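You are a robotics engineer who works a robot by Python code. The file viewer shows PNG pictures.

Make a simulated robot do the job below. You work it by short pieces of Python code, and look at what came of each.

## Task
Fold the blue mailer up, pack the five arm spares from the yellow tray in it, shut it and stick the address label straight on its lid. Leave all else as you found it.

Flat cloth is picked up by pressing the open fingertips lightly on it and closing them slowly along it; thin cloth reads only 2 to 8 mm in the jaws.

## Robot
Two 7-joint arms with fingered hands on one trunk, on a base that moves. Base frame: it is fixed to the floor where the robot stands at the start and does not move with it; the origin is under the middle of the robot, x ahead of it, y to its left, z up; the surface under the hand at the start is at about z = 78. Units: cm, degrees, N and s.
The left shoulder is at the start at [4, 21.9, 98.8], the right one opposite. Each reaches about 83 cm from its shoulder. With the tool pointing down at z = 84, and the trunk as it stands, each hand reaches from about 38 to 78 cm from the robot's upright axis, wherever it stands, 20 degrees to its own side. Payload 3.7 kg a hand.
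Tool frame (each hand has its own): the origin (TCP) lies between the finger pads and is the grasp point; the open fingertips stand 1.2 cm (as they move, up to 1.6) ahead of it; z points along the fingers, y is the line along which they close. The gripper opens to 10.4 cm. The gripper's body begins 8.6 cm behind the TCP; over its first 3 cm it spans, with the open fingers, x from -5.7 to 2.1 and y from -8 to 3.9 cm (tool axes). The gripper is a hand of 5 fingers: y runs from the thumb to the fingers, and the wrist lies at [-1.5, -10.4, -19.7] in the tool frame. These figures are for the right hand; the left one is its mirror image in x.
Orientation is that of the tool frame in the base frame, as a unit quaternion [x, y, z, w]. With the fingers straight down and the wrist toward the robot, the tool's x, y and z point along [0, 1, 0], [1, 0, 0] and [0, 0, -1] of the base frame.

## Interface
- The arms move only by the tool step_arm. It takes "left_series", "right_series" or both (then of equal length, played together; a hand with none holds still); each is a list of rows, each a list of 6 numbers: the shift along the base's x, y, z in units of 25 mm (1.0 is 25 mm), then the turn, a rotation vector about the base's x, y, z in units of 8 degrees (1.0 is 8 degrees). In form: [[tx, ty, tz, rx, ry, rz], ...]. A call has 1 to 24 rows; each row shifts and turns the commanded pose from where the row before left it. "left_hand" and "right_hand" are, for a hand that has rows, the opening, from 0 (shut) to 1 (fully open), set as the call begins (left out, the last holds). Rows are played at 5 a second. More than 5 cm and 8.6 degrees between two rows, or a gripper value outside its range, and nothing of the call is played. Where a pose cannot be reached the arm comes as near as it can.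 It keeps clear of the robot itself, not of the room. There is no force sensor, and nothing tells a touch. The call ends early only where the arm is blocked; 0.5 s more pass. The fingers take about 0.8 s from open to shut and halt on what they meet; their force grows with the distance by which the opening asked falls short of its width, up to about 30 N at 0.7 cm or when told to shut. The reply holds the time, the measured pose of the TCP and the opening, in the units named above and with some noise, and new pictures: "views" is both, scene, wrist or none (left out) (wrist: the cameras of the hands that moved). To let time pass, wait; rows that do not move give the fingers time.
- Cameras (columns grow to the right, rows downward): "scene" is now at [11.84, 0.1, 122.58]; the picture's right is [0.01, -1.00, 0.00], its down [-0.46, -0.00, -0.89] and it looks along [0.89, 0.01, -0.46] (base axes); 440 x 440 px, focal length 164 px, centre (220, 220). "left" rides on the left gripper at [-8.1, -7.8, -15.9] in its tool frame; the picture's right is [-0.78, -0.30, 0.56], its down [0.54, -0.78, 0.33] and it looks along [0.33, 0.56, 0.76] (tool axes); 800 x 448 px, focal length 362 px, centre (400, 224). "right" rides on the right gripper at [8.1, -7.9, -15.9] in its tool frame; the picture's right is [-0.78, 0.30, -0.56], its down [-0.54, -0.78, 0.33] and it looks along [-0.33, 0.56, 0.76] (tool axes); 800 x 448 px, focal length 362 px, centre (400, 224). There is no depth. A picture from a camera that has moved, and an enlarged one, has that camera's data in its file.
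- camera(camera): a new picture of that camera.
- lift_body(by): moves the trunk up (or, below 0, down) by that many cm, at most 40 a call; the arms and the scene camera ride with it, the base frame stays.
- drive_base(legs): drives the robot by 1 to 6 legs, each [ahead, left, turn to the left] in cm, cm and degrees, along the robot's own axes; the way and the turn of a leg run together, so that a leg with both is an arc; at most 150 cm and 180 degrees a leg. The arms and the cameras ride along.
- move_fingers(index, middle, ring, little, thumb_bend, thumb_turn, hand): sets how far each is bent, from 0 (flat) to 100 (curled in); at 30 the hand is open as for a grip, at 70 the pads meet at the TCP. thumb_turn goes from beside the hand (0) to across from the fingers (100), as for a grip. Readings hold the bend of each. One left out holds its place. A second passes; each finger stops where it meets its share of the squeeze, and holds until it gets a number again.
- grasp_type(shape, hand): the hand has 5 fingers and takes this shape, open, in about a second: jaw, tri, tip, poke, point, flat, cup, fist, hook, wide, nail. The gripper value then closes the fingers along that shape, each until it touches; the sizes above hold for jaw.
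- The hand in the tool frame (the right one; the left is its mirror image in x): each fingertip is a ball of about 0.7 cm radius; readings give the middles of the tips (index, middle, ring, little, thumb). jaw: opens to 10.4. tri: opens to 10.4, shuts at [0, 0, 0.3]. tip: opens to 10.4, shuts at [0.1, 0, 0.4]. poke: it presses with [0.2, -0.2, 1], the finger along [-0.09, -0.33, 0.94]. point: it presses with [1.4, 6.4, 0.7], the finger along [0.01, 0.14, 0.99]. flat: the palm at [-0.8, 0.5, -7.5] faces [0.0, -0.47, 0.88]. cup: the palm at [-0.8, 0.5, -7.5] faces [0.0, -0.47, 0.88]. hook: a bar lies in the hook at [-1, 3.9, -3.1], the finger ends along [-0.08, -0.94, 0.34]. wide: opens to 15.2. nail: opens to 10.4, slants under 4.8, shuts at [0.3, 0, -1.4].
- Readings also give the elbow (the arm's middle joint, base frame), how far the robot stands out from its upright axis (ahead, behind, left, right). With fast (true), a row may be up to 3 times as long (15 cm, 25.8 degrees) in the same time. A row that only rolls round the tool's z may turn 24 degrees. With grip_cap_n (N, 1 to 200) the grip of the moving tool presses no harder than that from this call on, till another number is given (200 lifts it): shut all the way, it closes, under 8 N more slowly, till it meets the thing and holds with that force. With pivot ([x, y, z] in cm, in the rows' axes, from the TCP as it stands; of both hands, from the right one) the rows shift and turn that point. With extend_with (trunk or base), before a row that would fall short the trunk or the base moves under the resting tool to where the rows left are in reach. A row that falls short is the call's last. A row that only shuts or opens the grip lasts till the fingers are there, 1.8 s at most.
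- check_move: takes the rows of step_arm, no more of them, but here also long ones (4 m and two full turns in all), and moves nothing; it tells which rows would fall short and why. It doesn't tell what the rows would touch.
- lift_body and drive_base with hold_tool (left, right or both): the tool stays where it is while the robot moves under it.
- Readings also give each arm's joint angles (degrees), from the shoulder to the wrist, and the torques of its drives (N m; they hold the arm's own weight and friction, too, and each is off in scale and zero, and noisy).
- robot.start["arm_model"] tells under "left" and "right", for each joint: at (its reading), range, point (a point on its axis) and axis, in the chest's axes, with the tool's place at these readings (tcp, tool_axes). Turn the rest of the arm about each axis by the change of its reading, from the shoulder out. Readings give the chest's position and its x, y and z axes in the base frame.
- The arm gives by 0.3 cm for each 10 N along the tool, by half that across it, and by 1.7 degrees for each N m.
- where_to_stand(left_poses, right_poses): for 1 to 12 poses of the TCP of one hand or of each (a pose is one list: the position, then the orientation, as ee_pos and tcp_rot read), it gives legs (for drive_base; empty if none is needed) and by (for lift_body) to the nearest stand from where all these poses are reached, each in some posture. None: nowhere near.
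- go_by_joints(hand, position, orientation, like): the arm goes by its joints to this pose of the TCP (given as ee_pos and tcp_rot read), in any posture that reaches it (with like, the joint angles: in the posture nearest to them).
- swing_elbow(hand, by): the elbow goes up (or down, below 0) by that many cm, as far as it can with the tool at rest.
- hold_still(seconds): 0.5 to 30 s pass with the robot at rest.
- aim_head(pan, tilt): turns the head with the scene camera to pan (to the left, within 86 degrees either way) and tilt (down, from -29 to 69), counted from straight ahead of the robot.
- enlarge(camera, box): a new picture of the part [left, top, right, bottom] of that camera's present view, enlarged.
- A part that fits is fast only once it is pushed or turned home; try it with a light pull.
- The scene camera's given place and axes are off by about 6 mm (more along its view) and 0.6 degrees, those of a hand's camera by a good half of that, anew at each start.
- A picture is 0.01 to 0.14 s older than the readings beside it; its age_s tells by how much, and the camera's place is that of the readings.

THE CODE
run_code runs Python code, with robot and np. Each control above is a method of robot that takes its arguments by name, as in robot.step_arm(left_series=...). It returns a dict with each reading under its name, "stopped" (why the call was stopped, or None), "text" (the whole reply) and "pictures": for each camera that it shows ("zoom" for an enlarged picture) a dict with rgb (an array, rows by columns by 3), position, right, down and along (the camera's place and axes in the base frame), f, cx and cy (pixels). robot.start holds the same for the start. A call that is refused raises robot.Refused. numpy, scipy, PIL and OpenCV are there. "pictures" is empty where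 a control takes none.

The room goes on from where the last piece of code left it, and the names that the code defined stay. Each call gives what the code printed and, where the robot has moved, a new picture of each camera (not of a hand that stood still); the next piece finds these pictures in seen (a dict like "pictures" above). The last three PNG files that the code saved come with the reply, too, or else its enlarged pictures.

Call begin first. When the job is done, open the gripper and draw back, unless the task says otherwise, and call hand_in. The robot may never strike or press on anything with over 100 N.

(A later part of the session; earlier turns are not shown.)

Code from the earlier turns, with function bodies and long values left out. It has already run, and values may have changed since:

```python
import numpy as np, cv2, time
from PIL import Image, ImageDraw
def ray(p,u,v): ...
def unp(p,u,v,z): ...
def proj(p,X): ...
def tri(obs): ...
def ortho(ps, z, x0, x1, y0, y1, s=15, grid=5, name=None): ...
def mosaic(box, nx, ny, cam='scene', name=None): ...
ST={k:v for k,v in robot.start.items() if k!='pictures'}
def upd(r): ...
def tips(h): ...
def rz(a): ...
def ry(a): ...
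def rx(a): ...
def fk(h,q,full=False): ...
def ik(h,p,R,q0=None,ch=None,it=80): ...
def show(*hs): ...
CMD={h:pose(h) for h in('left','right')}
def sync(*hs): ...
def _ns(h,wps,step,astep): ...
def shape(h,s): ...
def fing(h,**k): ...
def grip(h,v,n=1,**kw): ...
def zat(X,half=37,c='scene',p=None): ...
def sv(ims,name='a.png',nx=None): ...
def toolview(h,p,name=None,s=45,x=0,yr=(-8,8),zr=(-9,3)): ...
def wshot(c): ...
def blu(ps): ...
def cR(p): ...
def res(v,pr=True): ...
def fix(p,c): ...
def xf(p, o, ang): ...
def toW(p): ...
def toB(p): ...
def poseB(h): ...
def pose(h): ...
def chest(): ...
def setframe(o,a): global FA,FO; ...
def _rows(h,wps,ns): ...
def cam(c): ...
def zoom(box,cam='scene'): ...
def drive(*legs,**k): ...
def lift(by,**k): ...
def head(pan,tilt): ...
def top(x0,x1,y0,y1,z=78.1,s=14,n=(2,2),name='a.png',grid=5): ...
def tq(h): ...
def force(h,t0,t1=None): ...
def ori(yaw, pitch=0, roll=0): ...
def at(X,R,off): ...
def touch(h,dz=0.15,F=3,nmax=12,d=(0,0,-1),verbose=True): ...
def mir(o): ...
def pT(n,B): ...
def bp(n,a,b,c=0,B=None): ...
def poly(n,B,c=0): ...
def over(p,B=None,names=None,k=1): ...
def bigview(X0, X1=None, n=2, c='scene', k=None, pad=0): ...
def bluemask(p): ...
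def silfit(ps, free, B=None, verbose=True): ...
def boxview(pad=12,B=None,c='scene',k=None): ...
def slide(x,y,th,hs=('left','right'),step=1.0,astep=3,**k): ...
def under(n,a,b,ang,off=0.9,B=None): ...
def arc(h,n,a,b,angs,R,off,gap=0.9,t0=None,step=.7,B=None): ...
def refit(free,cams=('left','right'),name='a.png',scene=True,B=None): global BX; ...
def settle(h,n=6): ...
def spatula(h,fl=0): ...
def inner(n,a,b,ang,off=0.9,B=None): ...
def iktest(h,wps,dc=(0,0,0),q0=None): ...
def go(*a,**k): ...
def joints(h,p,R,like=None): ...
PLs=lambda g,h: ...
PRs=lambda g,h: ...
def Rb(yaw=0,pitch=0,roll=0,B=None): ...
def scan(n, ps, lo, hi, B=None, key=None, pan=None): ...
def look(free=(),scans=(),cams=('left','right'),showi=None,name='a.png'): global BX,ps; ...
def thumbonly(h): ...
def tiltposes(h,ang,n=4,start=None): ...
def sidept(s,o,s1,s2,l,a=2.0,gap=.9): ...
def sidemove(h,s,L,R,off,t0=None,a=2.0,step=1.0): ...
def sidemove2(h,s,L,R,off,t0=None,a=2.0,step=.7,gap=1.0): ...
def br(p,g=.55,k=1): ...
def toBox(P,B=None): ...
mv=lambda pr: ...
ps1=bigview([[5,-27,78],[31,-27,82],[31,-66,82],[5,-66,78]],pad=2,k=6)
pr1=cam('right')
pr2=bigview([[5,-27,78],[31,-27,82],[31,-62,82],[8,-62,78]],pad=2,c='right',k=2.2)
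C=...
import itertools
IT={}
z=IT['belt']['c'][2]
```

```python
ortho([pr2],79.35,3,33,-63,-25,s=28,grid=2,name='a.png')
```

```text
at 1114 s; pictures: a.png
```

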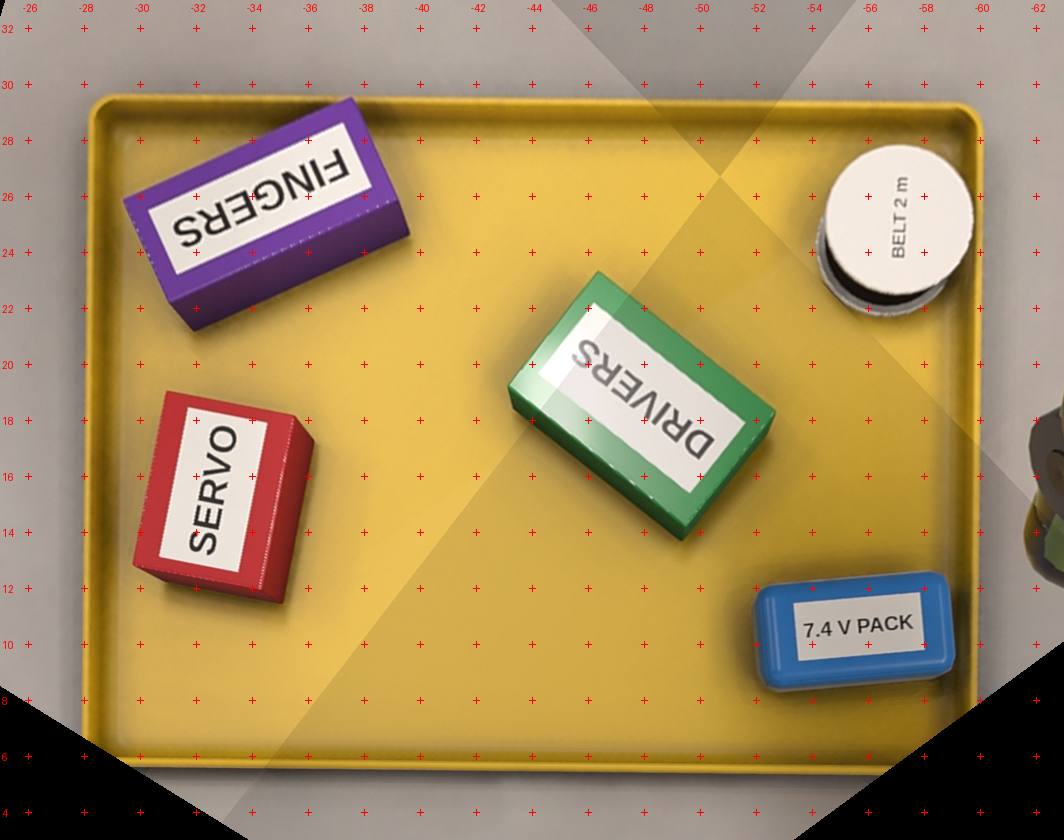

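```python
ZF=78.25
IT['pack'].update(L=6.5,W=3.6,H=2.0,psi=4.5,off=.6,a=-3.7,b=-.3,h=0); IT['pack']['c'][:2]=(10.45,-55.45)
IT['belt'].update(L=5.25,W=5.25,H=1.8,psi=31,off=.25,a=2.5,b=-.3,h=0)
IT['fingers'].update(H=2.15,psi=23.9,off=1.0,a=-2.6,b=-5.8,h=0)
IT['drivers'].update(H=2.0,psi=-38.6,off=.7,a=-2.2,b=5.7,h=0)
IT['servo'].update(H=2.3,psi=78.7,off=.6,a=-2.2,b=5.5,h=2.0)
ROLL=-15
def pickpose(n,dz=0):
    I=IT[n];R=ori(I['psi'],0,ROLL);u=rz(I['psi'])@[0,1,0]
    return (np.array([I['c'][0],I['c'][1],ZF+1.5+dz])+u*I['off'],R)
def placepose(n,dz=0,da=0):
    I=IT[n];p=bp('base',I['a']+I['off']+da,I['b']);p[2]=ZF+1.5+I['h']+dz
    return (p,Rb(90,0,ROLL))
for dc in[(0,0,0),(0,-8,-3),(0,-12,-5)]:
    print(dc)
    for n in('pack','belt','fingers','drivers','servo'):
        print(n);iktest('right',[pickpose(n),placepose(n,10,3),placepose(n)],dc=dc)
print(robot.start['arm_model']['right'])
```

```text
(0, 0, 0)
pack
  e 0.00 [ 38  91 -58  98  63 -35  15] elb [-28. -54. 110.] wr [ -0. -52.  99.]
  e 0.00 [ 70  23 -57  75  82 -72 -50] elb [ -1. -33. 101.] wr [ 21. -14. 109.]
  e 0.00 [ 64  17 -59  60  81 -64 -64] elb [ -1. -30.  97.] wr [ 24. -14.  99.]
belt
  e 0.01 [ 56  58 -46  46  91 -55 -62] elb [-14. -48. 101.] wr [ 14. -59.  99.]
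  e 0.01 [ 67  29 -58  93  80 -72 -39] elb [ -3. -36. 100.] wr [ 15. -14. 109.]
  e 0.00 [ 60  26 -61  81  77 -62 -51] elb [ -4. -34.  96.] wr [ 18. -14.  99.]
fingers
  e 0.00 [ 53  55 -57  89  52 -56   5] elb [-13. -47.  99.] wr [ 14. -35.  99.]
  e 0.00 [ 73  18 -64  76  81 -68 -43] elb [  0. -30. 102.] wr [ 19.  -9. 109.]
  e 0.00 [ 66  13 -65  61  80 -60 -56] elb [ -0. -27.  98.] wr [22. -9. 99.]
drivers
  e 0.00 [ 52  59 -56  88  32 -85  60] elb [-15. -48. 100.] wr [ 13. -38.  99.]
  e 0.00 [ 73  35 -63  83  91 -69 -52] elb [ -3. -38. 103.] wr [ 19. -20. 109.]
  e 0.00 [ 65  29 -65  69  90 -61 -65] elb [ -3. -36.  99.] wr [ 22. -20.  99.]
servo
  e 0.00 [ 44  68 -51  93 103 -58 -73] elb [-19. -51. 101.] wr [  9. -43.  99.]
  e 0.01 [ 71  32 -57  82  88 -74 -51] elb [ -3. -37. 102.] wr [ 19. -20. 111.]
  e 0.00 [ 64  28 -59  70  86 -66 -63] elb [ -3. -35.  98.] wr [ 22. -20. 101.]
(0, -8, -3)
pack
  e 0.00 [ 41  89 -55 112  52 -48  30] elb [-27. -62. 106.] wr [ -0. -52.  99.]
  e 0.00 [ 75  11 -59  69  78 -73 -44] elb [  1. -34. 100.] wr [ 21. -14. 109.]
  e 0.00 [ 68   7 -61  55  77 -64 -57] elb [  0. -32.  96.] wr [ 24. -14.  99.]
belt
  e 0.00 [ 54  63 -49  69  81 -53 -38] elb [-16. -57.  99.] wr [ 14. -59.  99.]
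  e 0.00 [ 73  17 -61  87  76 -73 -32] elb [  0. -38.  99.] wr [ 15. -14. 109.]
  e 0.00 [ 65  15 -64  76  73 -63 -42] elb [ -1. -36.  94.] wr [ 18. -14.  99.]
fingers
  e 0.00 [ 58  47 -59  95  45 -66  15] elb [-10. -52.  96.] wr [ 14. -35.  99.]
  e 0.00 [ 78   5 -64  67  78 -69 -39] elb [  2. -31. 101.] wr [ 19.  -9. 109.]
  e 0.00 [ 71   1 -66  53  77 -60 -52] elb [  1. -29.  97.] wr [22. -9. 99.]
drivers
  e 0.00 [ 57  52 -58  96  31 -98  65] elb [-11. -54.  96.] wr [ 13. -38.  99.]
  e 0.00 [ 77  24 -64  80  86 -70 -43] elb [ -0. -41. 101.] wr [ 19. -20. 109.]
  e 0.00 [ 69  20 -66  68  84 -62 -55] elb [ -1. -39.  97.] wr [ 22. -20.  99.]
servo
  e 0.02 [ 49  62 -52 103  91 -59 -54] elb [-16. -57.  97.] wr [  9. -43.  99.]
  e 0.01 [ 75  21 -57  79  83 -76 -43] elb [  0. -40. 100.] wr [ 19. -20. 111.]
  e 0.00 [ 68  18 -60  68  80 -67 -54] elb [ -1. -38.  96.] wr [ 22. -20. 101.]
(0, -12, -5)
pack
  e 0.00 [ 43  87 -53 118  50 -58  34] elb [-26. -66. 103.] wr [ -0. -52.  99.]
  e 0.00 [ 78   5 -59  63  77 -73 -42] elb [  2. -35. 100.] wr [ 21. -14. 109.]
  e 0.00 [ 71   1 -61  50  76 -64 -55] elb [  1. -33.  96.] wr [ 24. -14.  99.]
belt
  e 0.02 [ 56  63 -50  78  76 -56 -28] elb [-16. -62.  97.] wr [ 14. -59.  99.]
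  e 0.01 [ 76  11 -61  82  75 -74 -29] elb [  1. -38.  98.] wr [ 15. -14. 109.]
  e 0.00 [ 68   9 -65  73  72 -64 -39] elb [  0. -37.  94.] wr [ 18. -14.  99.]
fingers
  e 0.00 [ 61  43 -60  97  44 -72  19] elb [ -7. -54.  94.] wr [ 14. -35.  99.]
  e 0.01 [ 81  -2 -63  59  77 -69 -38] elb [  2. -31. 101.] wr [ 19.  -9. 109.]
  e 0.00 [ 74  -6 -65  45  77 -60 -51] elb [  1. -29.  97.] wr [22. -9. 99.]
drivers
  e 0.01 [  60   48  -58   98   31 -105   68] elb [ -9. -56.  95.] wr [ 13. -38.  99.]
  e 0.00 [ 79  17 -64  76  84 -71 -40] elb [  1. -42. 100.] wr [ 19. -20. 109.]
  e 0.00 [ 71  14 -66  65  82 -63 -51] elb [  0. -40.  96.] wr [ 22. -20.  99.]
servo
  e 0.00 [ 52  58 -52 107  87 -62 -45] elb [-14. -60.  95.] wr [  9. -43.  99.]
  e 0.00 [ 78  15 -58  75  81 -76 -40] elb [  1. -41. 100.] wr [ 19. -20. 111.]
  e 0.00 [ 70  13 -61  66  79 -67 -50] elb [  0. -39.  95.] wr [ 22. -20. 101.]
{'at': [101.19, 39.23, -58.82, 112.08, 76.08, -109.93, 64.99], 'range': [[-66.0, 170.0], [-23.0, 147.0], [-147.0, 147.0], [2.0, 144.0], [-164.0, 164.0], [-115.0, 115.0], [-172.0, 172.0]], 'point': [[3.86, -15.08, 0.06], [3.86, -21.93, 0.06], [11.09, -27.95, 1.5], [28.82, -40.67, 6.09], [31.6, -33.36, 11.62], [33.84, -16.4, 21.81], [37.16, -16.4, 17.42]], 'axis': [[0.0, -1.0, -0.0002], [0.1954, 0.0002, -0.9807], [0.7597, -0.6324, 0.1513], [-0.4883, -0.4012, 0.775], [0.1124, 0.8518, 0.5118], [0.7225, -0.4236, 0.5464], [0.603, -0.0005, -0.7977]], 'slides': [False, False, False, False, False, False, False], 'tcp': [44.32, -14.91, 2.1], 'tool_axes': [[0.0011, 1.0, 0.0002], [1.0, -0.0011, 0.0015], [0.0015, 0.0002, -1.0]]}
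at 1114 s; pictures: none, as the robot has not moved
```

```python
def itpoly(n,z=None):
    I=IT[n];z=ZF+I['H'] if z is None else z;u=rz(I['psi'])@[0,1,0];v=rz(I['psi'])@[1,0,0];c=np.array([I['c'][0],I['c'][1],z])
    if n=='belt':return np.array([c+2.63*(u*np.cos(t)+v*np.sin(t)) for t in np.linspace(0,6.28,24)])
    return np.array([c+u*I['L']/2*s+v*I['W']/2*t for s,t in((1,1),(1,-1),(-1,-1),(-1,1))])
def draw(p,polys,col=(255,255,0)):
    I=Image.fromarray(p['rgb']) if isinstance(p,dict) else p;d=ImageDraw.Draw(I)
    for P in polys:
        uv=proj(p,np.array(P));d.line([tuple(x) for x in uv]+[tuple(uv[0])],fill=col)
    return I
def hover(n,m=1.2):
    go(R=[pickpose(n,10),pickpose(n,4.5)],rh=(IT[n]['W']+m)/10.4,step=3,astep=7)
    p=zat(itpoly(n).mean(0),half=90,c='right');s=zat(itpoly(n).mean(0),half=37)
    sv([draw(p,[itpoly(n)]),draw(s,[itpoly(n)])],'v.png',2)
hover('pack')
```

```text
right at [ 10.34 -54.86  84.  ] err [-0.06 -0.01 -0.25] aerr [0.  0.1 0.3] w 4.68
at 1116 s; pictures: scene, right, v.png
```

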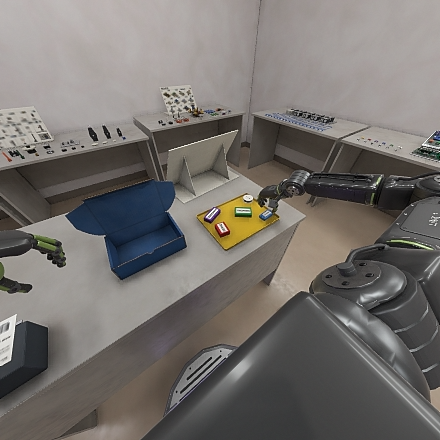

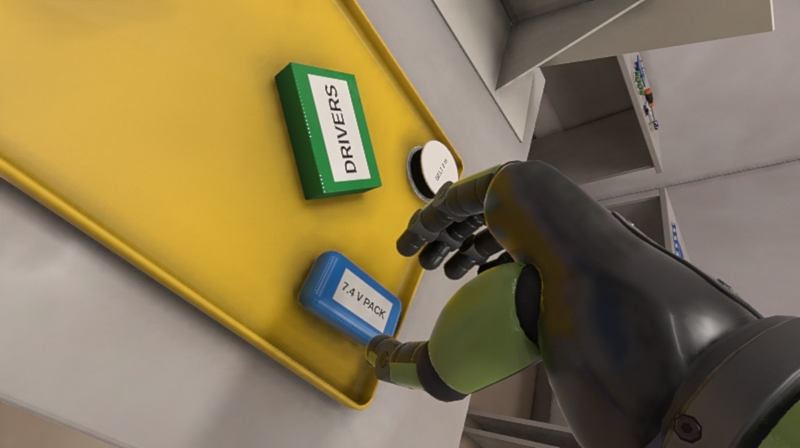

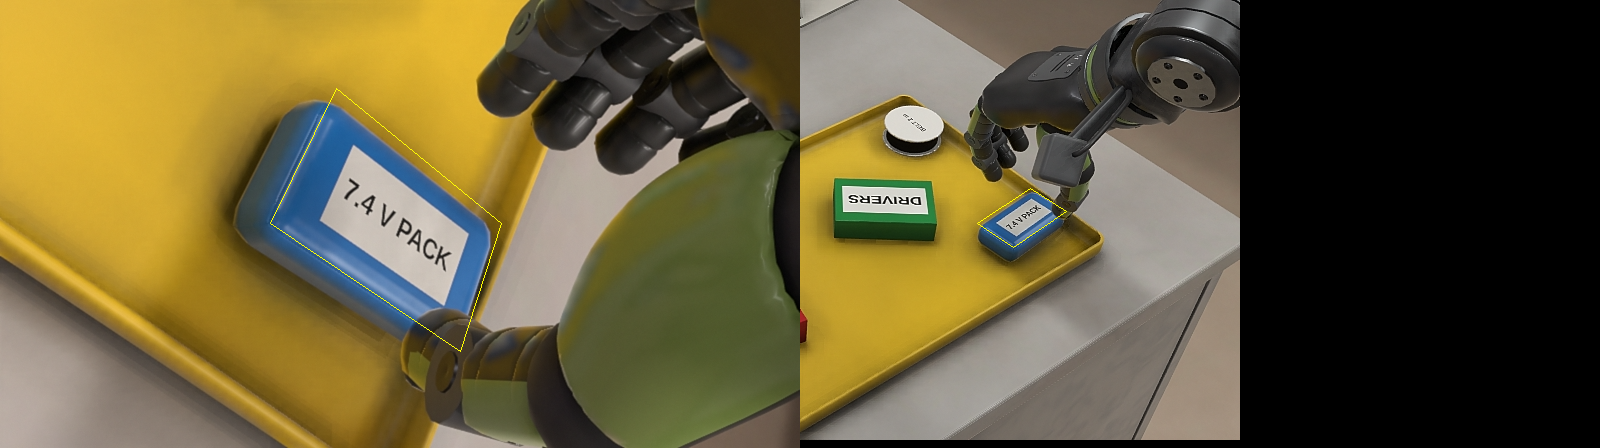

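```python
def err(h): return pose(h)[0]-CMD[h][0]
def pick(n,cap=8):
    e=err('right');p,R=pickpose(n)
    go(R=(p-e,R),step=1.0,quiet=True);print('at',pose('right')[0]-p,'tips z',tips('right')[:,2]-ZF)
    grip('right',0,3,grip_cap_n=cap)
    go(R=[(p-e+[0,0,1],R),(p-e+[0,0,6],R)],step=1.2,quiet=True);print('w',ST['right_grip_width'])
    X=pose('right')[0];sv([zat(X,half=110,c='right'),zat(X,half=37)],'v.png',2)
pick('pack')
```

```text
at [ 0.08 -0.13  0.15] tips z [1.16 1.56 2.28 3.89 1.36]
right w 3.28 [57.0, 57.0, 59.0, 62.0, 57.0, 100.0] [[0.6, 2.39, 0.35], [-1.09, 2.23, 0.43], [-2.84, 2.12, 0.04], [-4.26, 1.97, -1.29], [0.12, -2.47, 0.32]]
w 3.12
at 1120 s; pictures: scene, right, v.png
```

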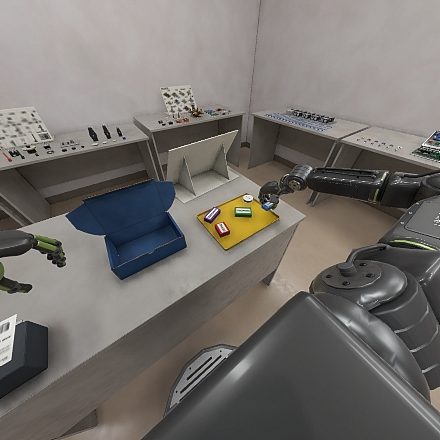

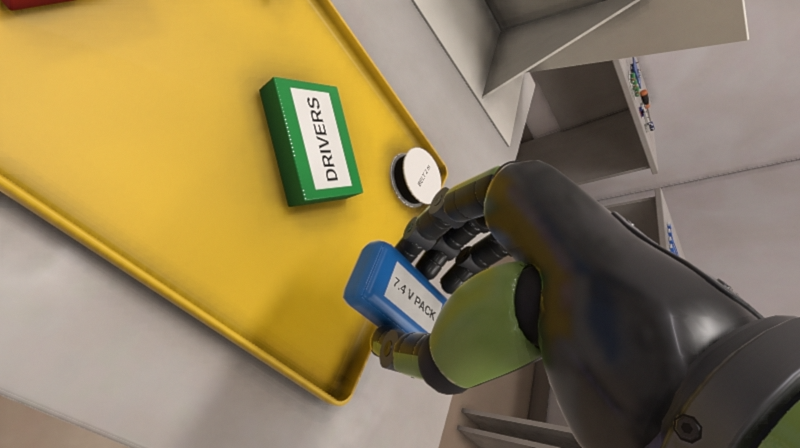

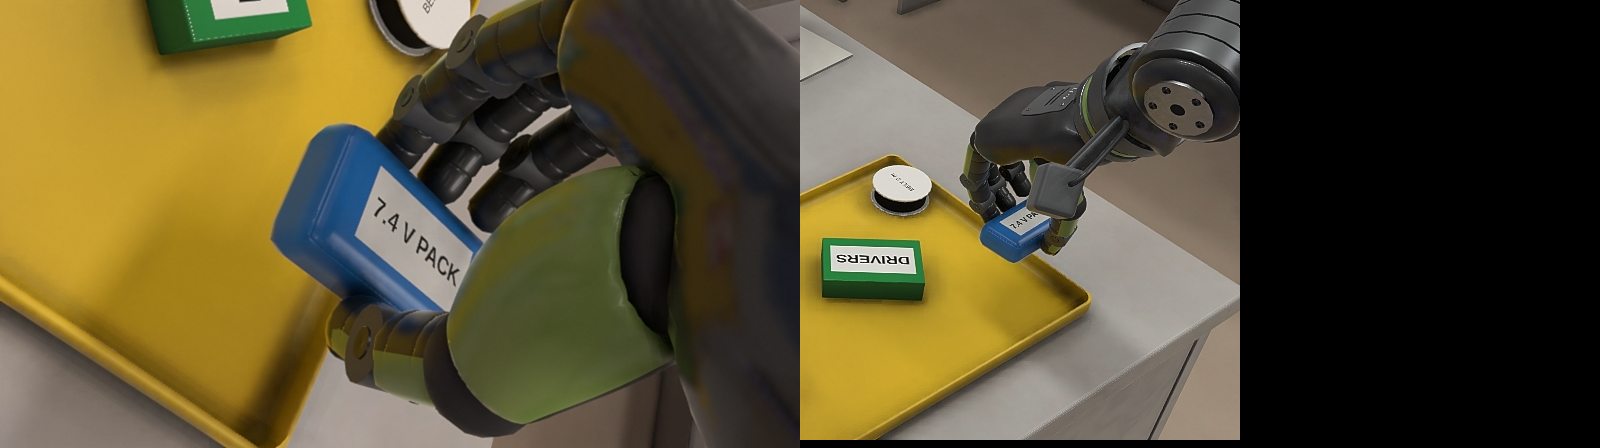

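```python
p,R=pickpose('pack')
go(R=[(p+[0,0,1.5],R),(p+[0,0,.45],R)],step=1.0,quiet=True);print(pose('right')[0]-p,ST['right_grip_width'])
grip('right',4.9/10.4,3)
ROLL=-8
go(R=pickpose('pack',1.5),step=1.0)
X=itpoly('pack').mean(0);p_=zat(X,half=90,c='right');s=zat(X,half=37)
sv([draw(p_,[itpoly('pack')]),draw(s,[itpoly('pack')])],'v.png',2)
```

```text
[-0.05 -0.04  0.49] 3.08
right w 4.79 [51.0, 51.0, 51.0, 51.0, 53.0, 100.0] [[0.67, 3.22, 0.35], [-1.03, 3.18, 0.48], [-2.82, 3.22, -0.01], [-4.32, 3.49, -1.15], [0.0, -3.19, 0.44]]
right at [ 10.37 -54.99  81.03] err [-0.03 -0.14 -0.22] aerr [0.  0.3 0.3] w 4.79
at 1124 s; pictures: scene, right, v.png
```

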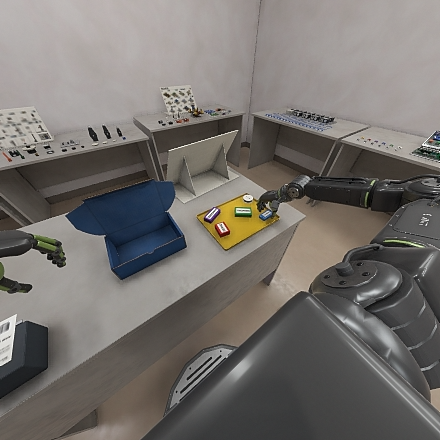

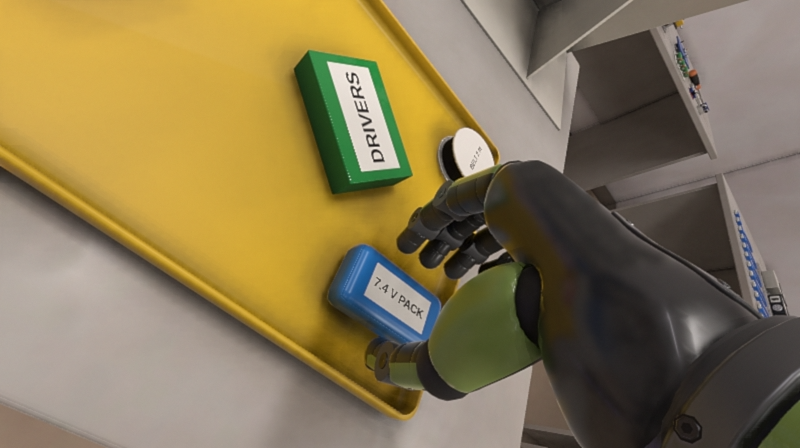

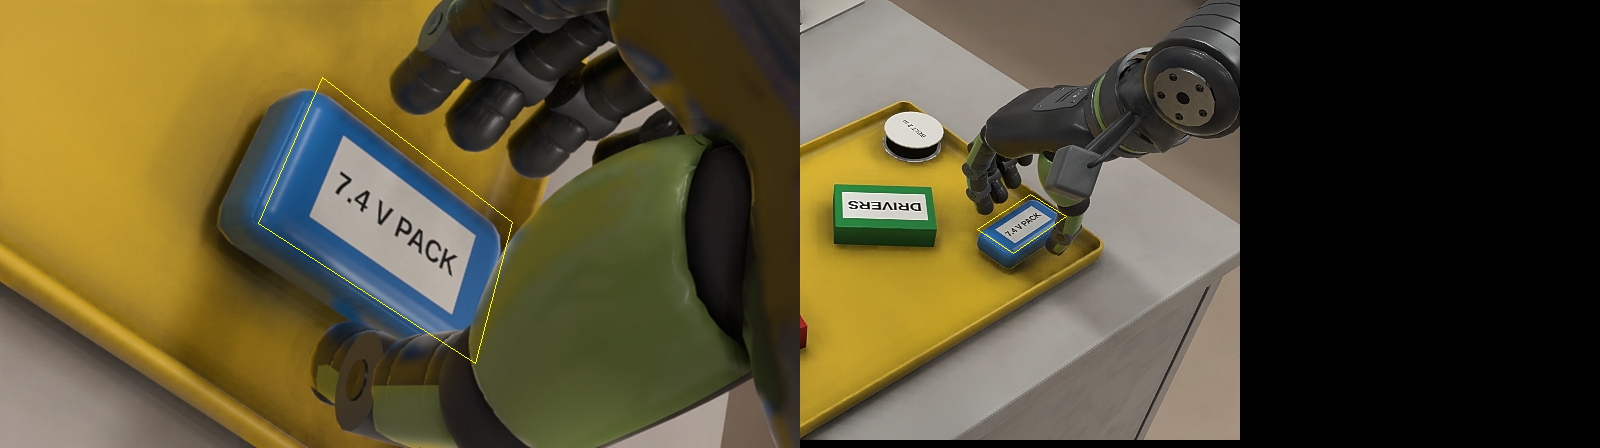

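```python
GZ=1.27
def pickpose(n,dz=0):
    I=IT[n];R=ori(I['psi'],0,ROLL);u=rz(I['psi'])@[0,1,0]
    return (np.array([I['c'][0],I['c'][1],ZF+GZ+dz])+u*I['off'],R)
def placepose(n,dz=0,da=0):
    I=IT[n];p=bp('base',I['a']+I['off']+da,I['b']);p[2]=ZF+GZ+I['h']+dz
    return (p,Rb(90,0,ROLL))
def pick(n,cap=8):
    p,R=pickpose(n)
    go(R=(p+[0,0,.5]-err('right'),R),step=1.0,quiet=True);e=err('right')
    go(R=(p-e,R),step=1.0,quiet=True);print('at',pose('right')[0]-p,'tips z',tips('right')[:,2]-ZF)
    grip('right',0,3,grip_cap_n=cap)
    go(R=[(p-e+[0,0,1],R),(p-e+[0,0,6],R)],step=1.2,quiet=True);print('w',ST['right_grip_width'])
    X=pose('right')[0];sv([zat(X,half=110,c='right'),zat(X,half=37)],'v.png',2)
IT['pack']['off']=.5;IT['pack']['a']=-3.5
pick('pack')
```

```text
at [-0.13  0.08  0.13] tips z [0.95 1.06 1.79 3.13 0.97]
right w 3.14 [56.0, 57.0, 58.0, 62.0, 59.0, 100.0] [[0.63, 2.41, 0.44], [-1.06, 2.46, 0.43], [-2.85, 2.3, 0.02], [-4.14, 2.02, -1.19], [0.09, -2.36, 0.24]]
w 3.07
at 1129 s; pictures: scene, right, v.png
```

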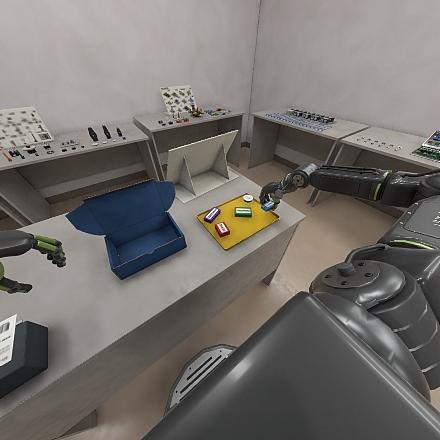

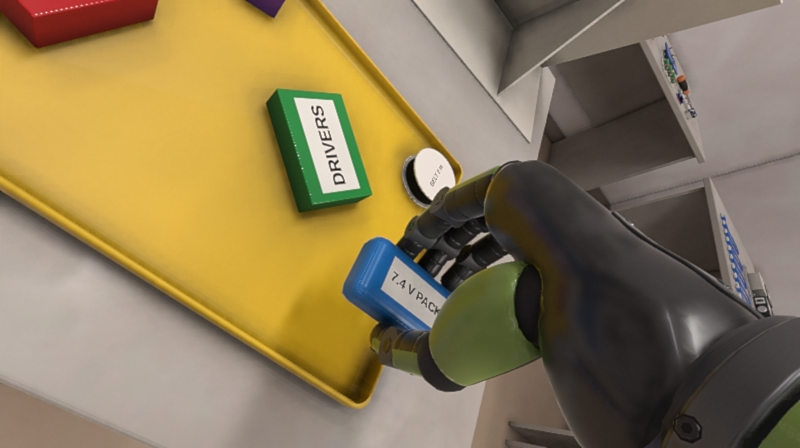

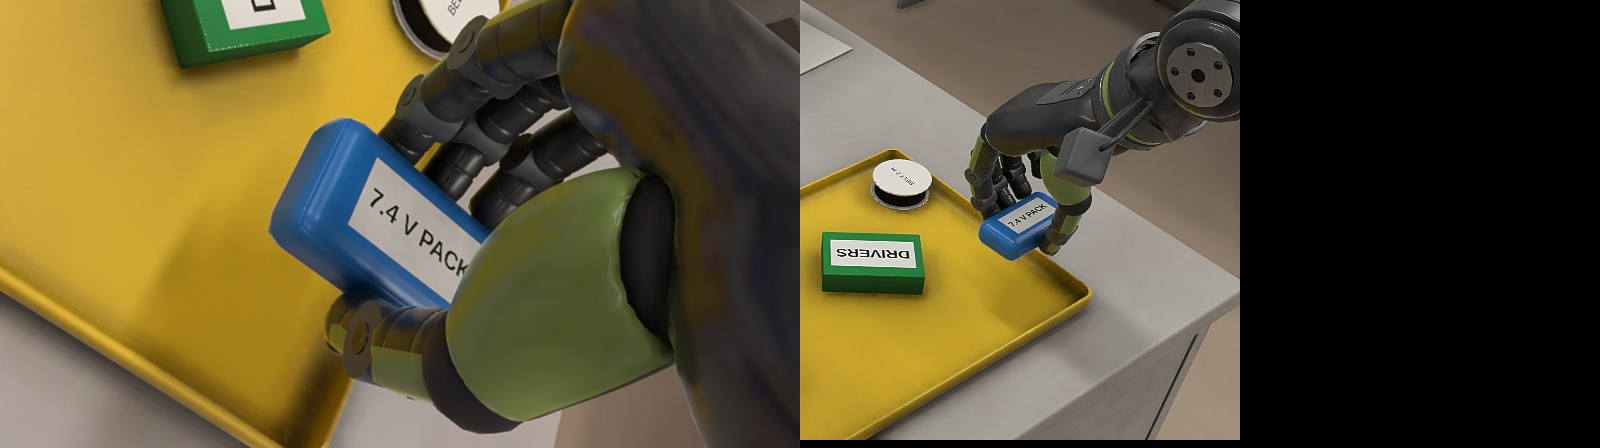

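```python
def carry(n):
    p=pose('right')[0];I=IT[n];da=max(0,1.5-(I['a']+I['off']))
    q,R=placepose(n,0,da);q[2]=90.5
    mid=(np.array([16,(p[1]+q[1])/2,91.]),ori((I['psi']+88)/2,0,ROLL))
    go(R=[(np.array([p[0],p[1],90.]),None),mid,(q,R)],step=2.5,astep=6,quiet=True)
    q2=q.copy();q2[2]=ZF+GZ+I['h']+3.2
    go(R=(q2,R),step=1.5);print('w',ST['right_grip_width'])
    sv([boxview(),br(cam('right'))],'v.png',2)
head(-10,48)
carry('pack')
```

```text
right at [23.08 -4.1  82.45] err [ 0.03 -0.07 -0.27] aerr [-0.3  0.1  0.2] w 2.97
w 2.97
at 1138 s; pictures: scene, right, v.png
```

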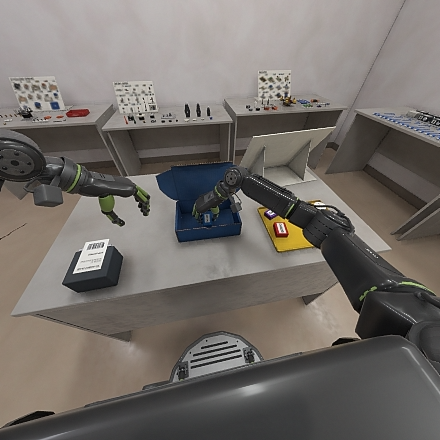

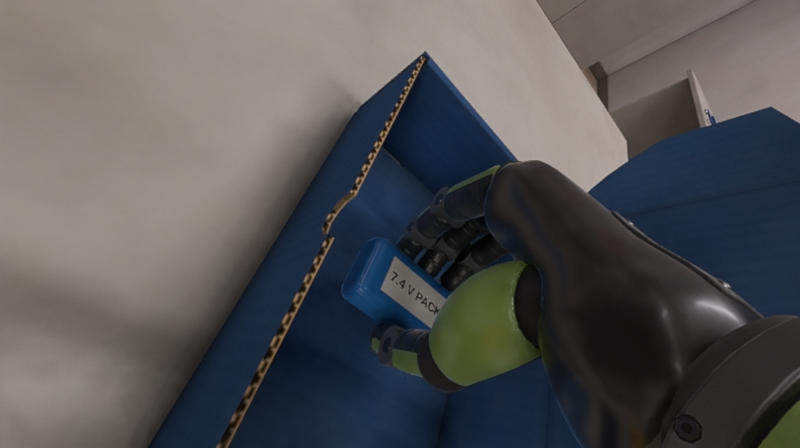

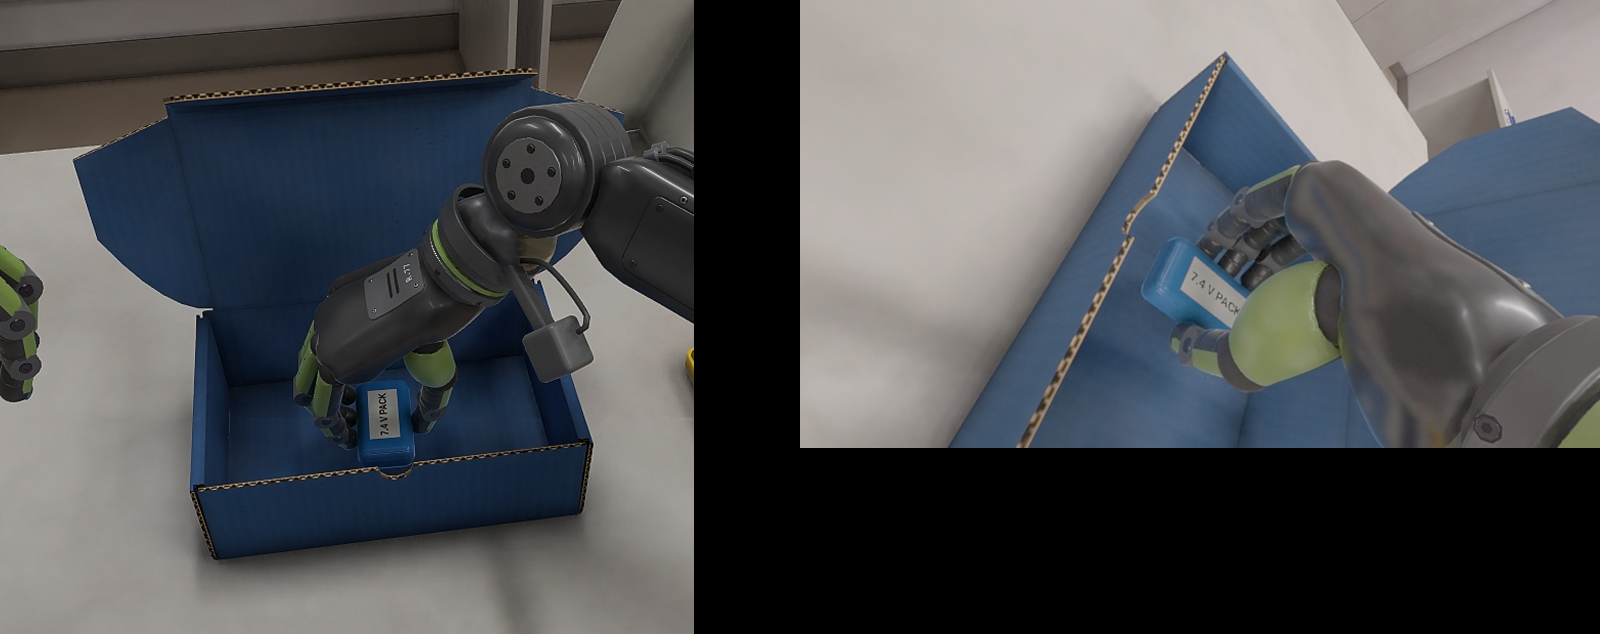

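```python
def place(n,m=.9):
    I=IT[n];p,R=placepose(n)
    go(R=(p+[0,0,.9]-err('right'),R),step=1.0,quiet=True);e=err('right')
    go(R=(p+[0,0,.12]-e,R),step=.5,quiet=True);print('at',pose('right')[0]-p,'tips z',tips('right')[:,2]-ZF)
    pl=cam('left')
    grip('right',(I['W']+m)/10.4,3)
    da=max(0,1.5-(I['a']+I['off']));q,_=placepose(n,0,da);q[2]=90.5;q2=q.copy();q2[2]=p[2]+3.4
    go(R=[(p+[0,0,2.6],R),(q2,R),(q,R)],step=1.5,quiet=True)
    sv([boxview(),br(pl)],'v.png',2)
IT['pack']['W']=3.35
place('pack')
```

```text
at [-0.07 -0.2   0.17] tips z [0.9  1.15 1.82 3.17 1.2 ]
right w 4.4 [53.0, 54.0, 54.0, 54.0, 53.0, 100.0] [[0.58, 2.91, 0.35], [-1.09, 2.76, 0.38], [-2.83, 2.91, -0.04], [-4.2, 3.06, -1.25], [-0.01, -2.92, 0.28]]
at 1144 s; pictures: scene, right, v.png
```

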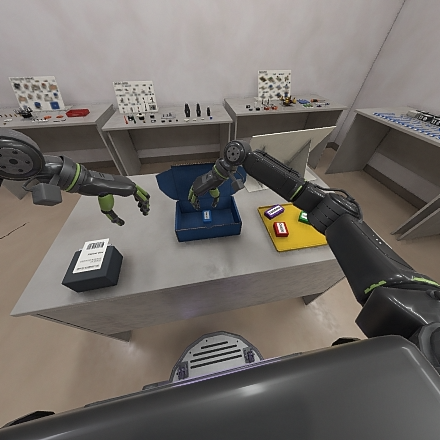

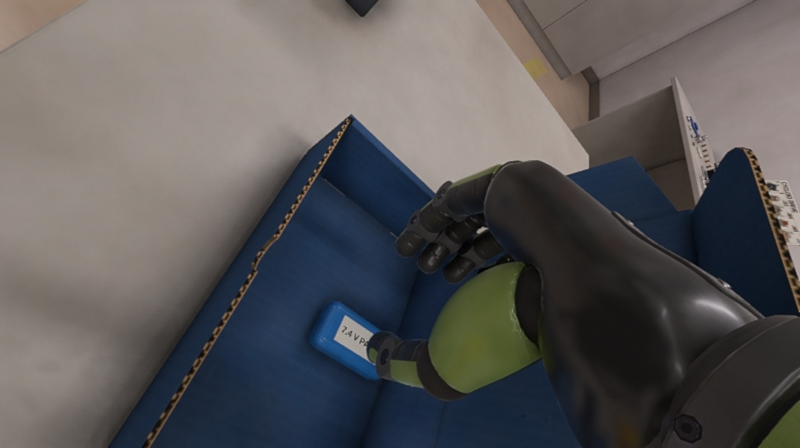

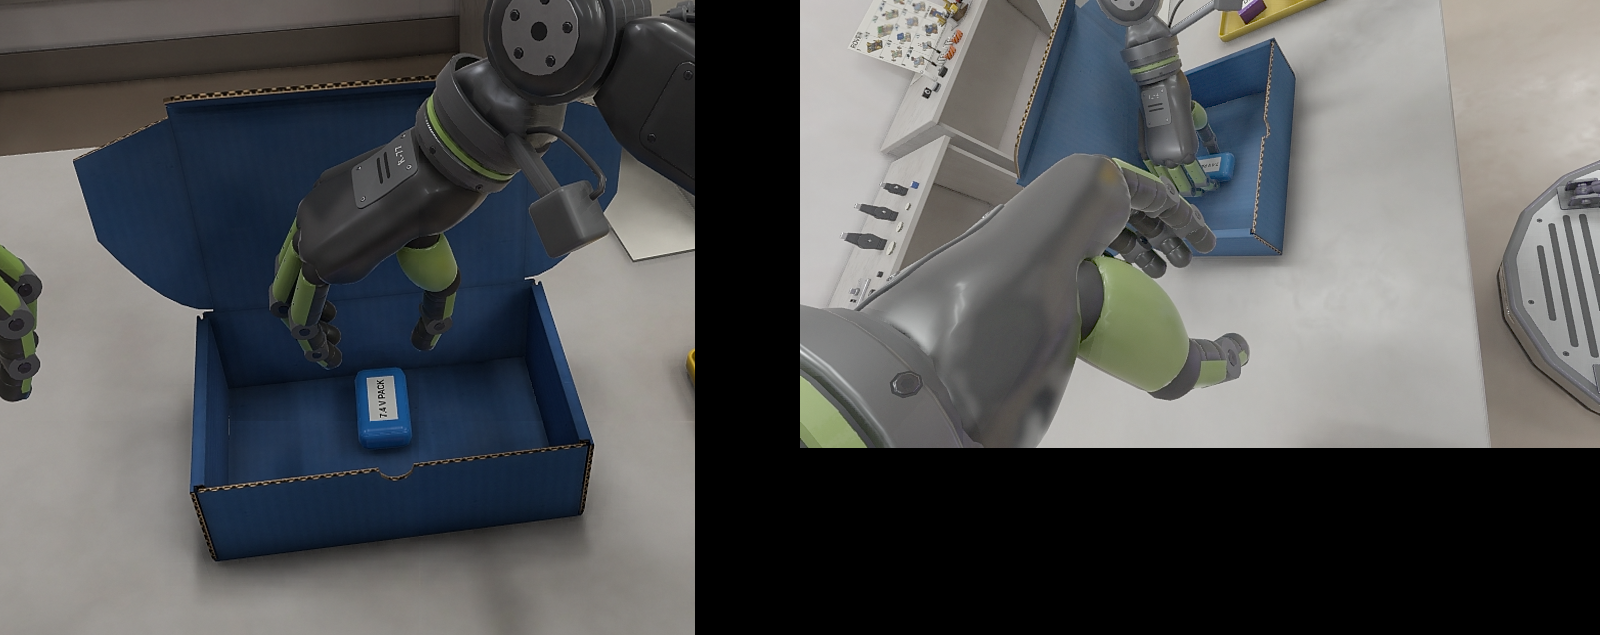

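```python
def leave():
    go(R=[((17,-18,92),ori(65,0,ROLL)),((16,-32,92),ori(40,0,ROLL))],step=3,astep=7,quiet=True)
leave()
shape('right','tri');head(-35,45)
hover('belt',m=1.0)
print(ST['right_fingertips'],ST['right_bend'])
```

```text
right tri [32.0, 31.0, 93.0, 93.0, 34.0, 98.0] [[0.8, 5.67, 0.29], [-0.82, 5.79, 0.41], [-2.5, -0.69, -5.15], [-3.56, -0.79, -5.73], [0.04, -5.83, 0.21]]
right at [ 24.39 -56.58  83.84] err [-0.1   0.09 -0.18] aerr [-0.   0.2  0.2] w 6.46
[[0.93, 3.73, 0.42], [-0.96, 3.76, 0.41], [-2.53, -0.7, -5.49], [-3.73, -0.87, -6.28], [-0.03, -3.94, 0.25]] [46.0, 46.0, 95.0, 96.0, 45.0, 99.0]
at 1153 s; pictures: scene, right, v.png
```

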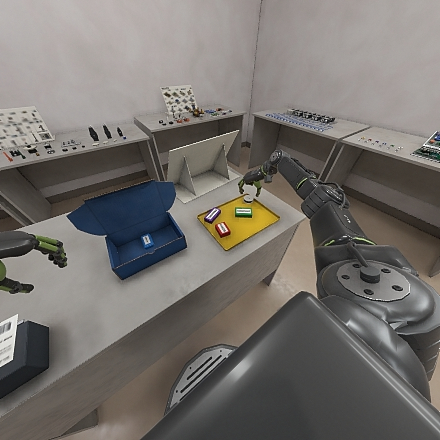

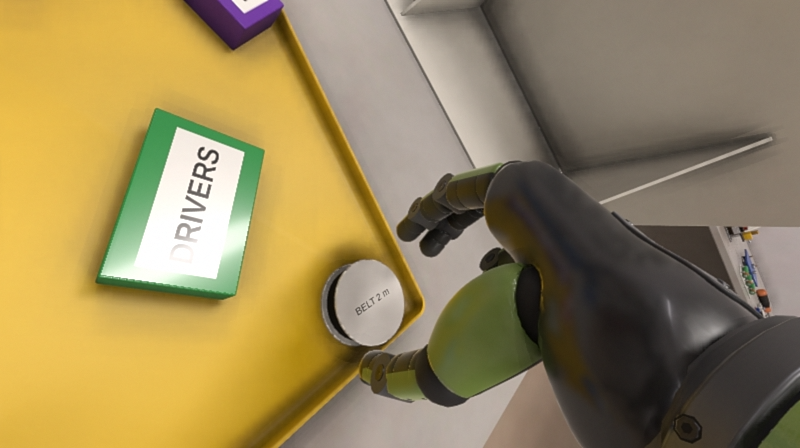

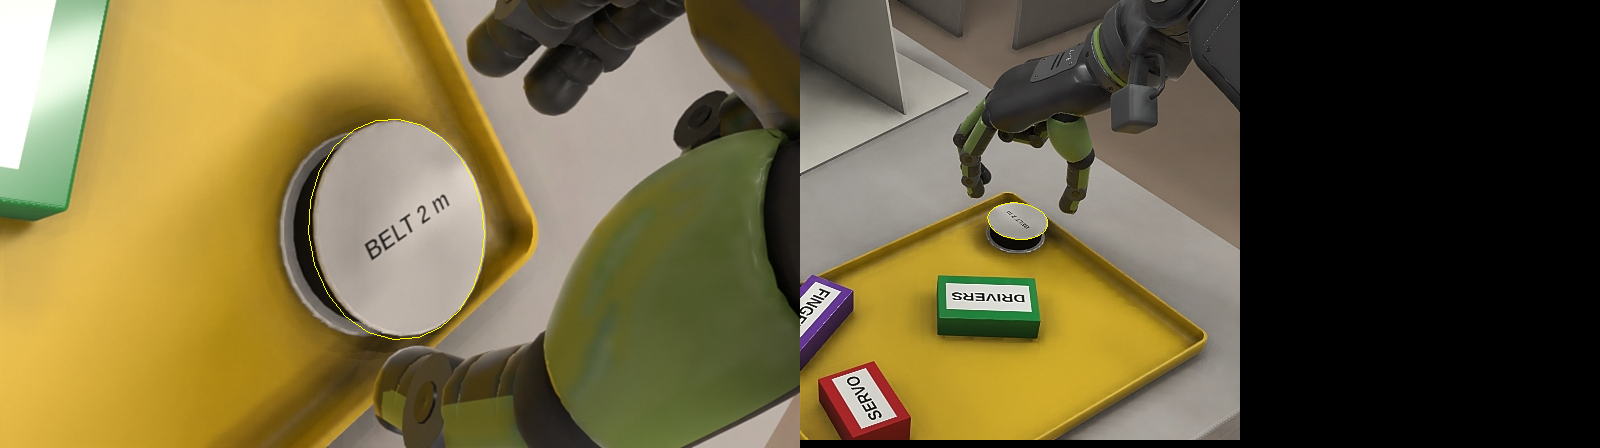

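```python
IT['belt'].update(off=0.05,psi=30)
go(R=pickpose('belt',3),rh=5.8/10.4,quiet=True);grip('right',5.8/10.4,2)
pick('belt')
```

```text
right w 5.86 [48.0, 48.0, 95.0, 96.0, 47.0, 100.0] [[0.92, 3.62, 0.42], [-0.99, 3.55, 0.4], [-2.49, -0.67, -5.62], [-3.62, -0.77, -5.98], [0.01, -3.56, 0.27]]
at [ 0.04 -0.06  0.32] tips z [1.05 1.28 7.5  8.01 1.32]
right w 4.02 [56.0, 56.0, 97.0, 98.0, 53.0, 100.0] [[0.87, 2.52, 0.42], [-0.92, 2.52, 0.37], [-2.45, -0.71, -5.82], [-3.66, -0.77, -6.36], [0.01, -2.97, 0.3]]
w 3.82
at 1160 s; pictures: scene, right, v.png
```

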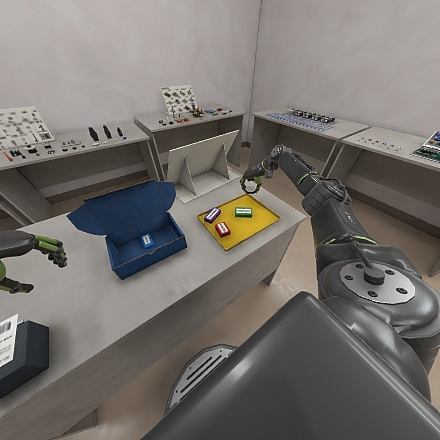

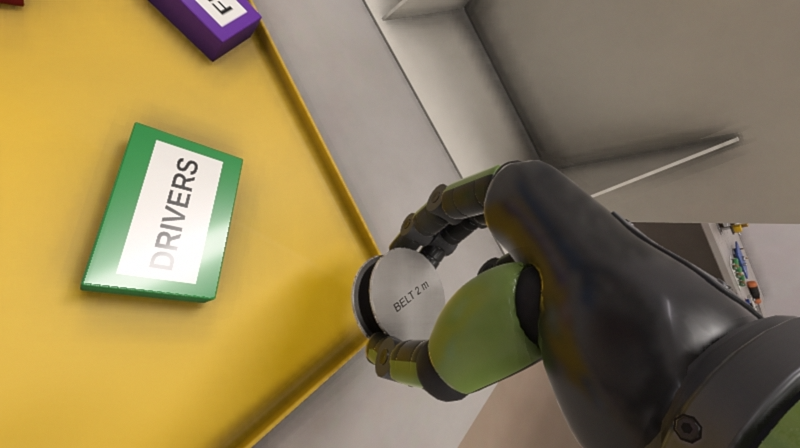

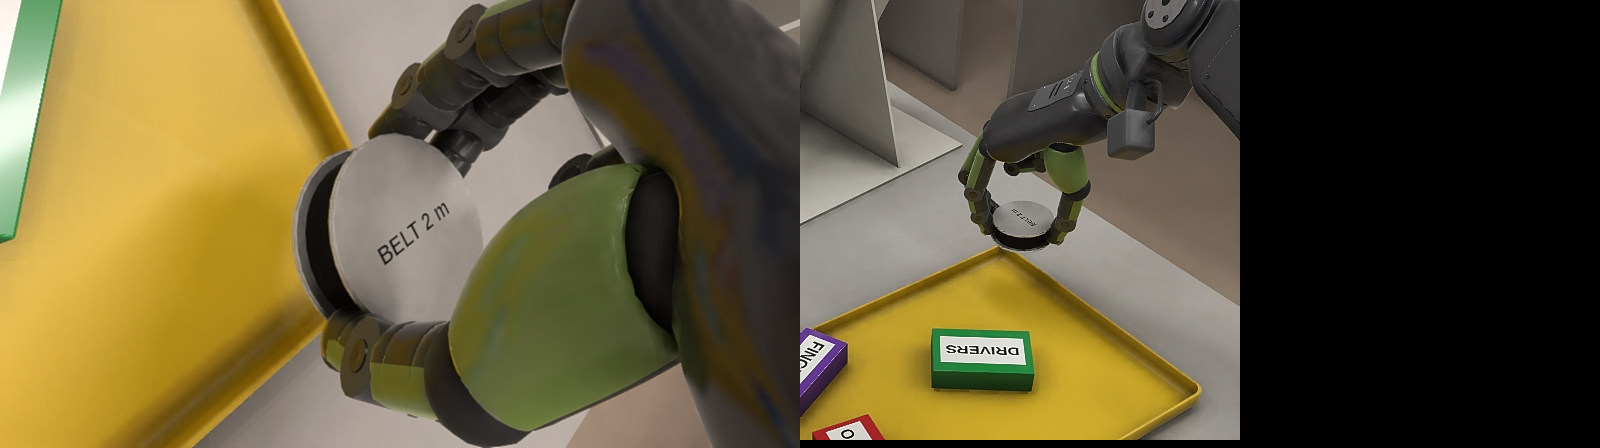

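```python
head(-10,48)
IT['belt'].update(a=2.7,b=-.4)
carry('belt')
def boxrect(a0,a1,b0,b1,h): return [bp('base',a,b,h+.1) for a,b in((a0,b0),(a1,b0),(a1,b1),(a0,b1))]
p_=zat(bp('base',0,0,2),half=100,c='right');s=zat(bp('base',0,0,2),half=37)
P=[boxrect(-6.75,-.25,-2,1.4,1.5),boxrect(-7.75,7.8,-11.4,11.4,0)]
sv([draw(br(p_) if isinstance(br(p_),dict) else dict(p_,rgb=np.array(br(p_))),P),draw(s,P)],'v.png',2)
```

```text
right at [21.87 -3.86 82.34] err [ 0.07  0.04 -0.38] aerr [-0.2  0.1 -0. ] w 3.82
w 3.82
at 1169 s; pictures: scene, right, v.png
```

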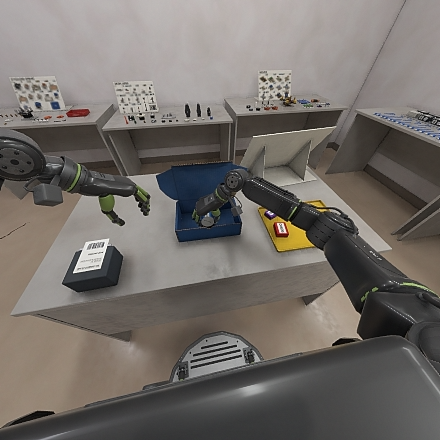

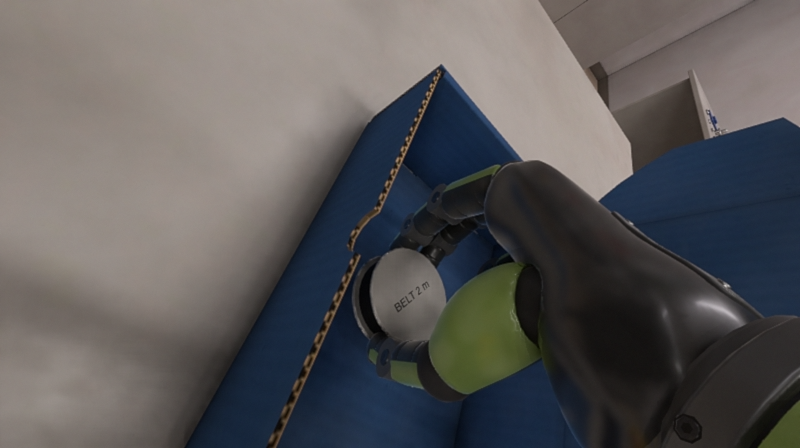

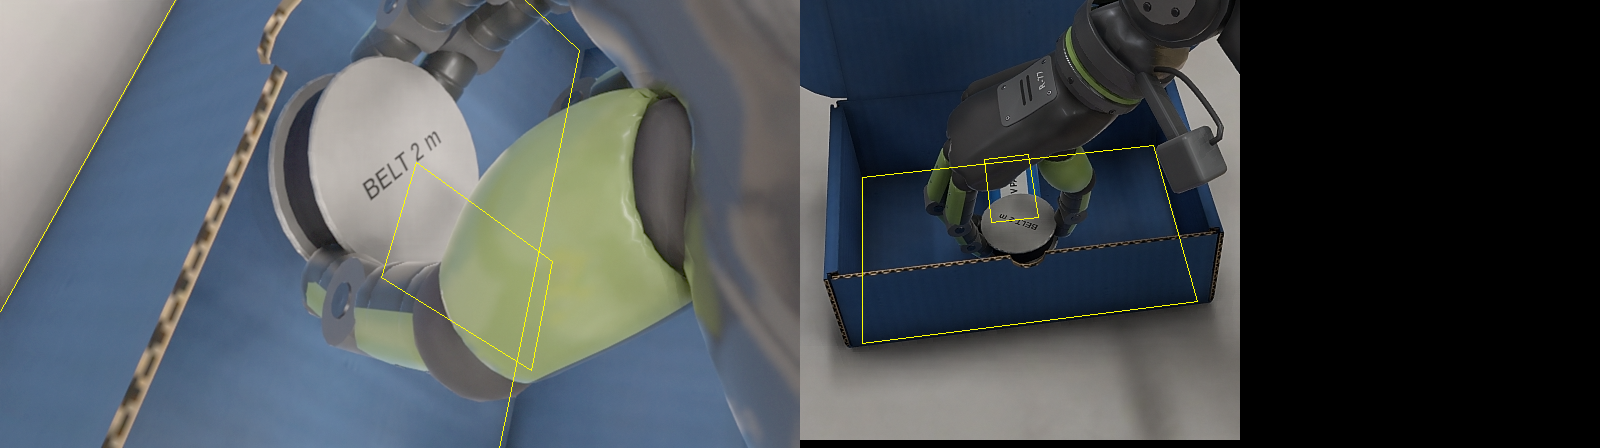

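```python
IT['belt'].update(a=3.3,h=.2)
go(R=[placepose('belt',2.5),placepose('belt',1.0)],step=1.0,quiet=True)
IT['belt'].update(a=2.45)
place('belt',m=.8)
```

```text
at [ 0.   -0.07 -0.05] tips z [0.85 1.17 8.31 8.9  1.18]
right w 6.02 [47.0, 47.0, 95.0, 97.0, 46.0, 100.0] [[0.89, 3.71, 0.41], [-1.0, 3.69, 0.38], [-2.49, -0.7, -5.54], [-3.57, -0.83, -6.22], [0.07, -3.82, 0.28]]
at 1175 s; pictures: scene, right, v.png
```

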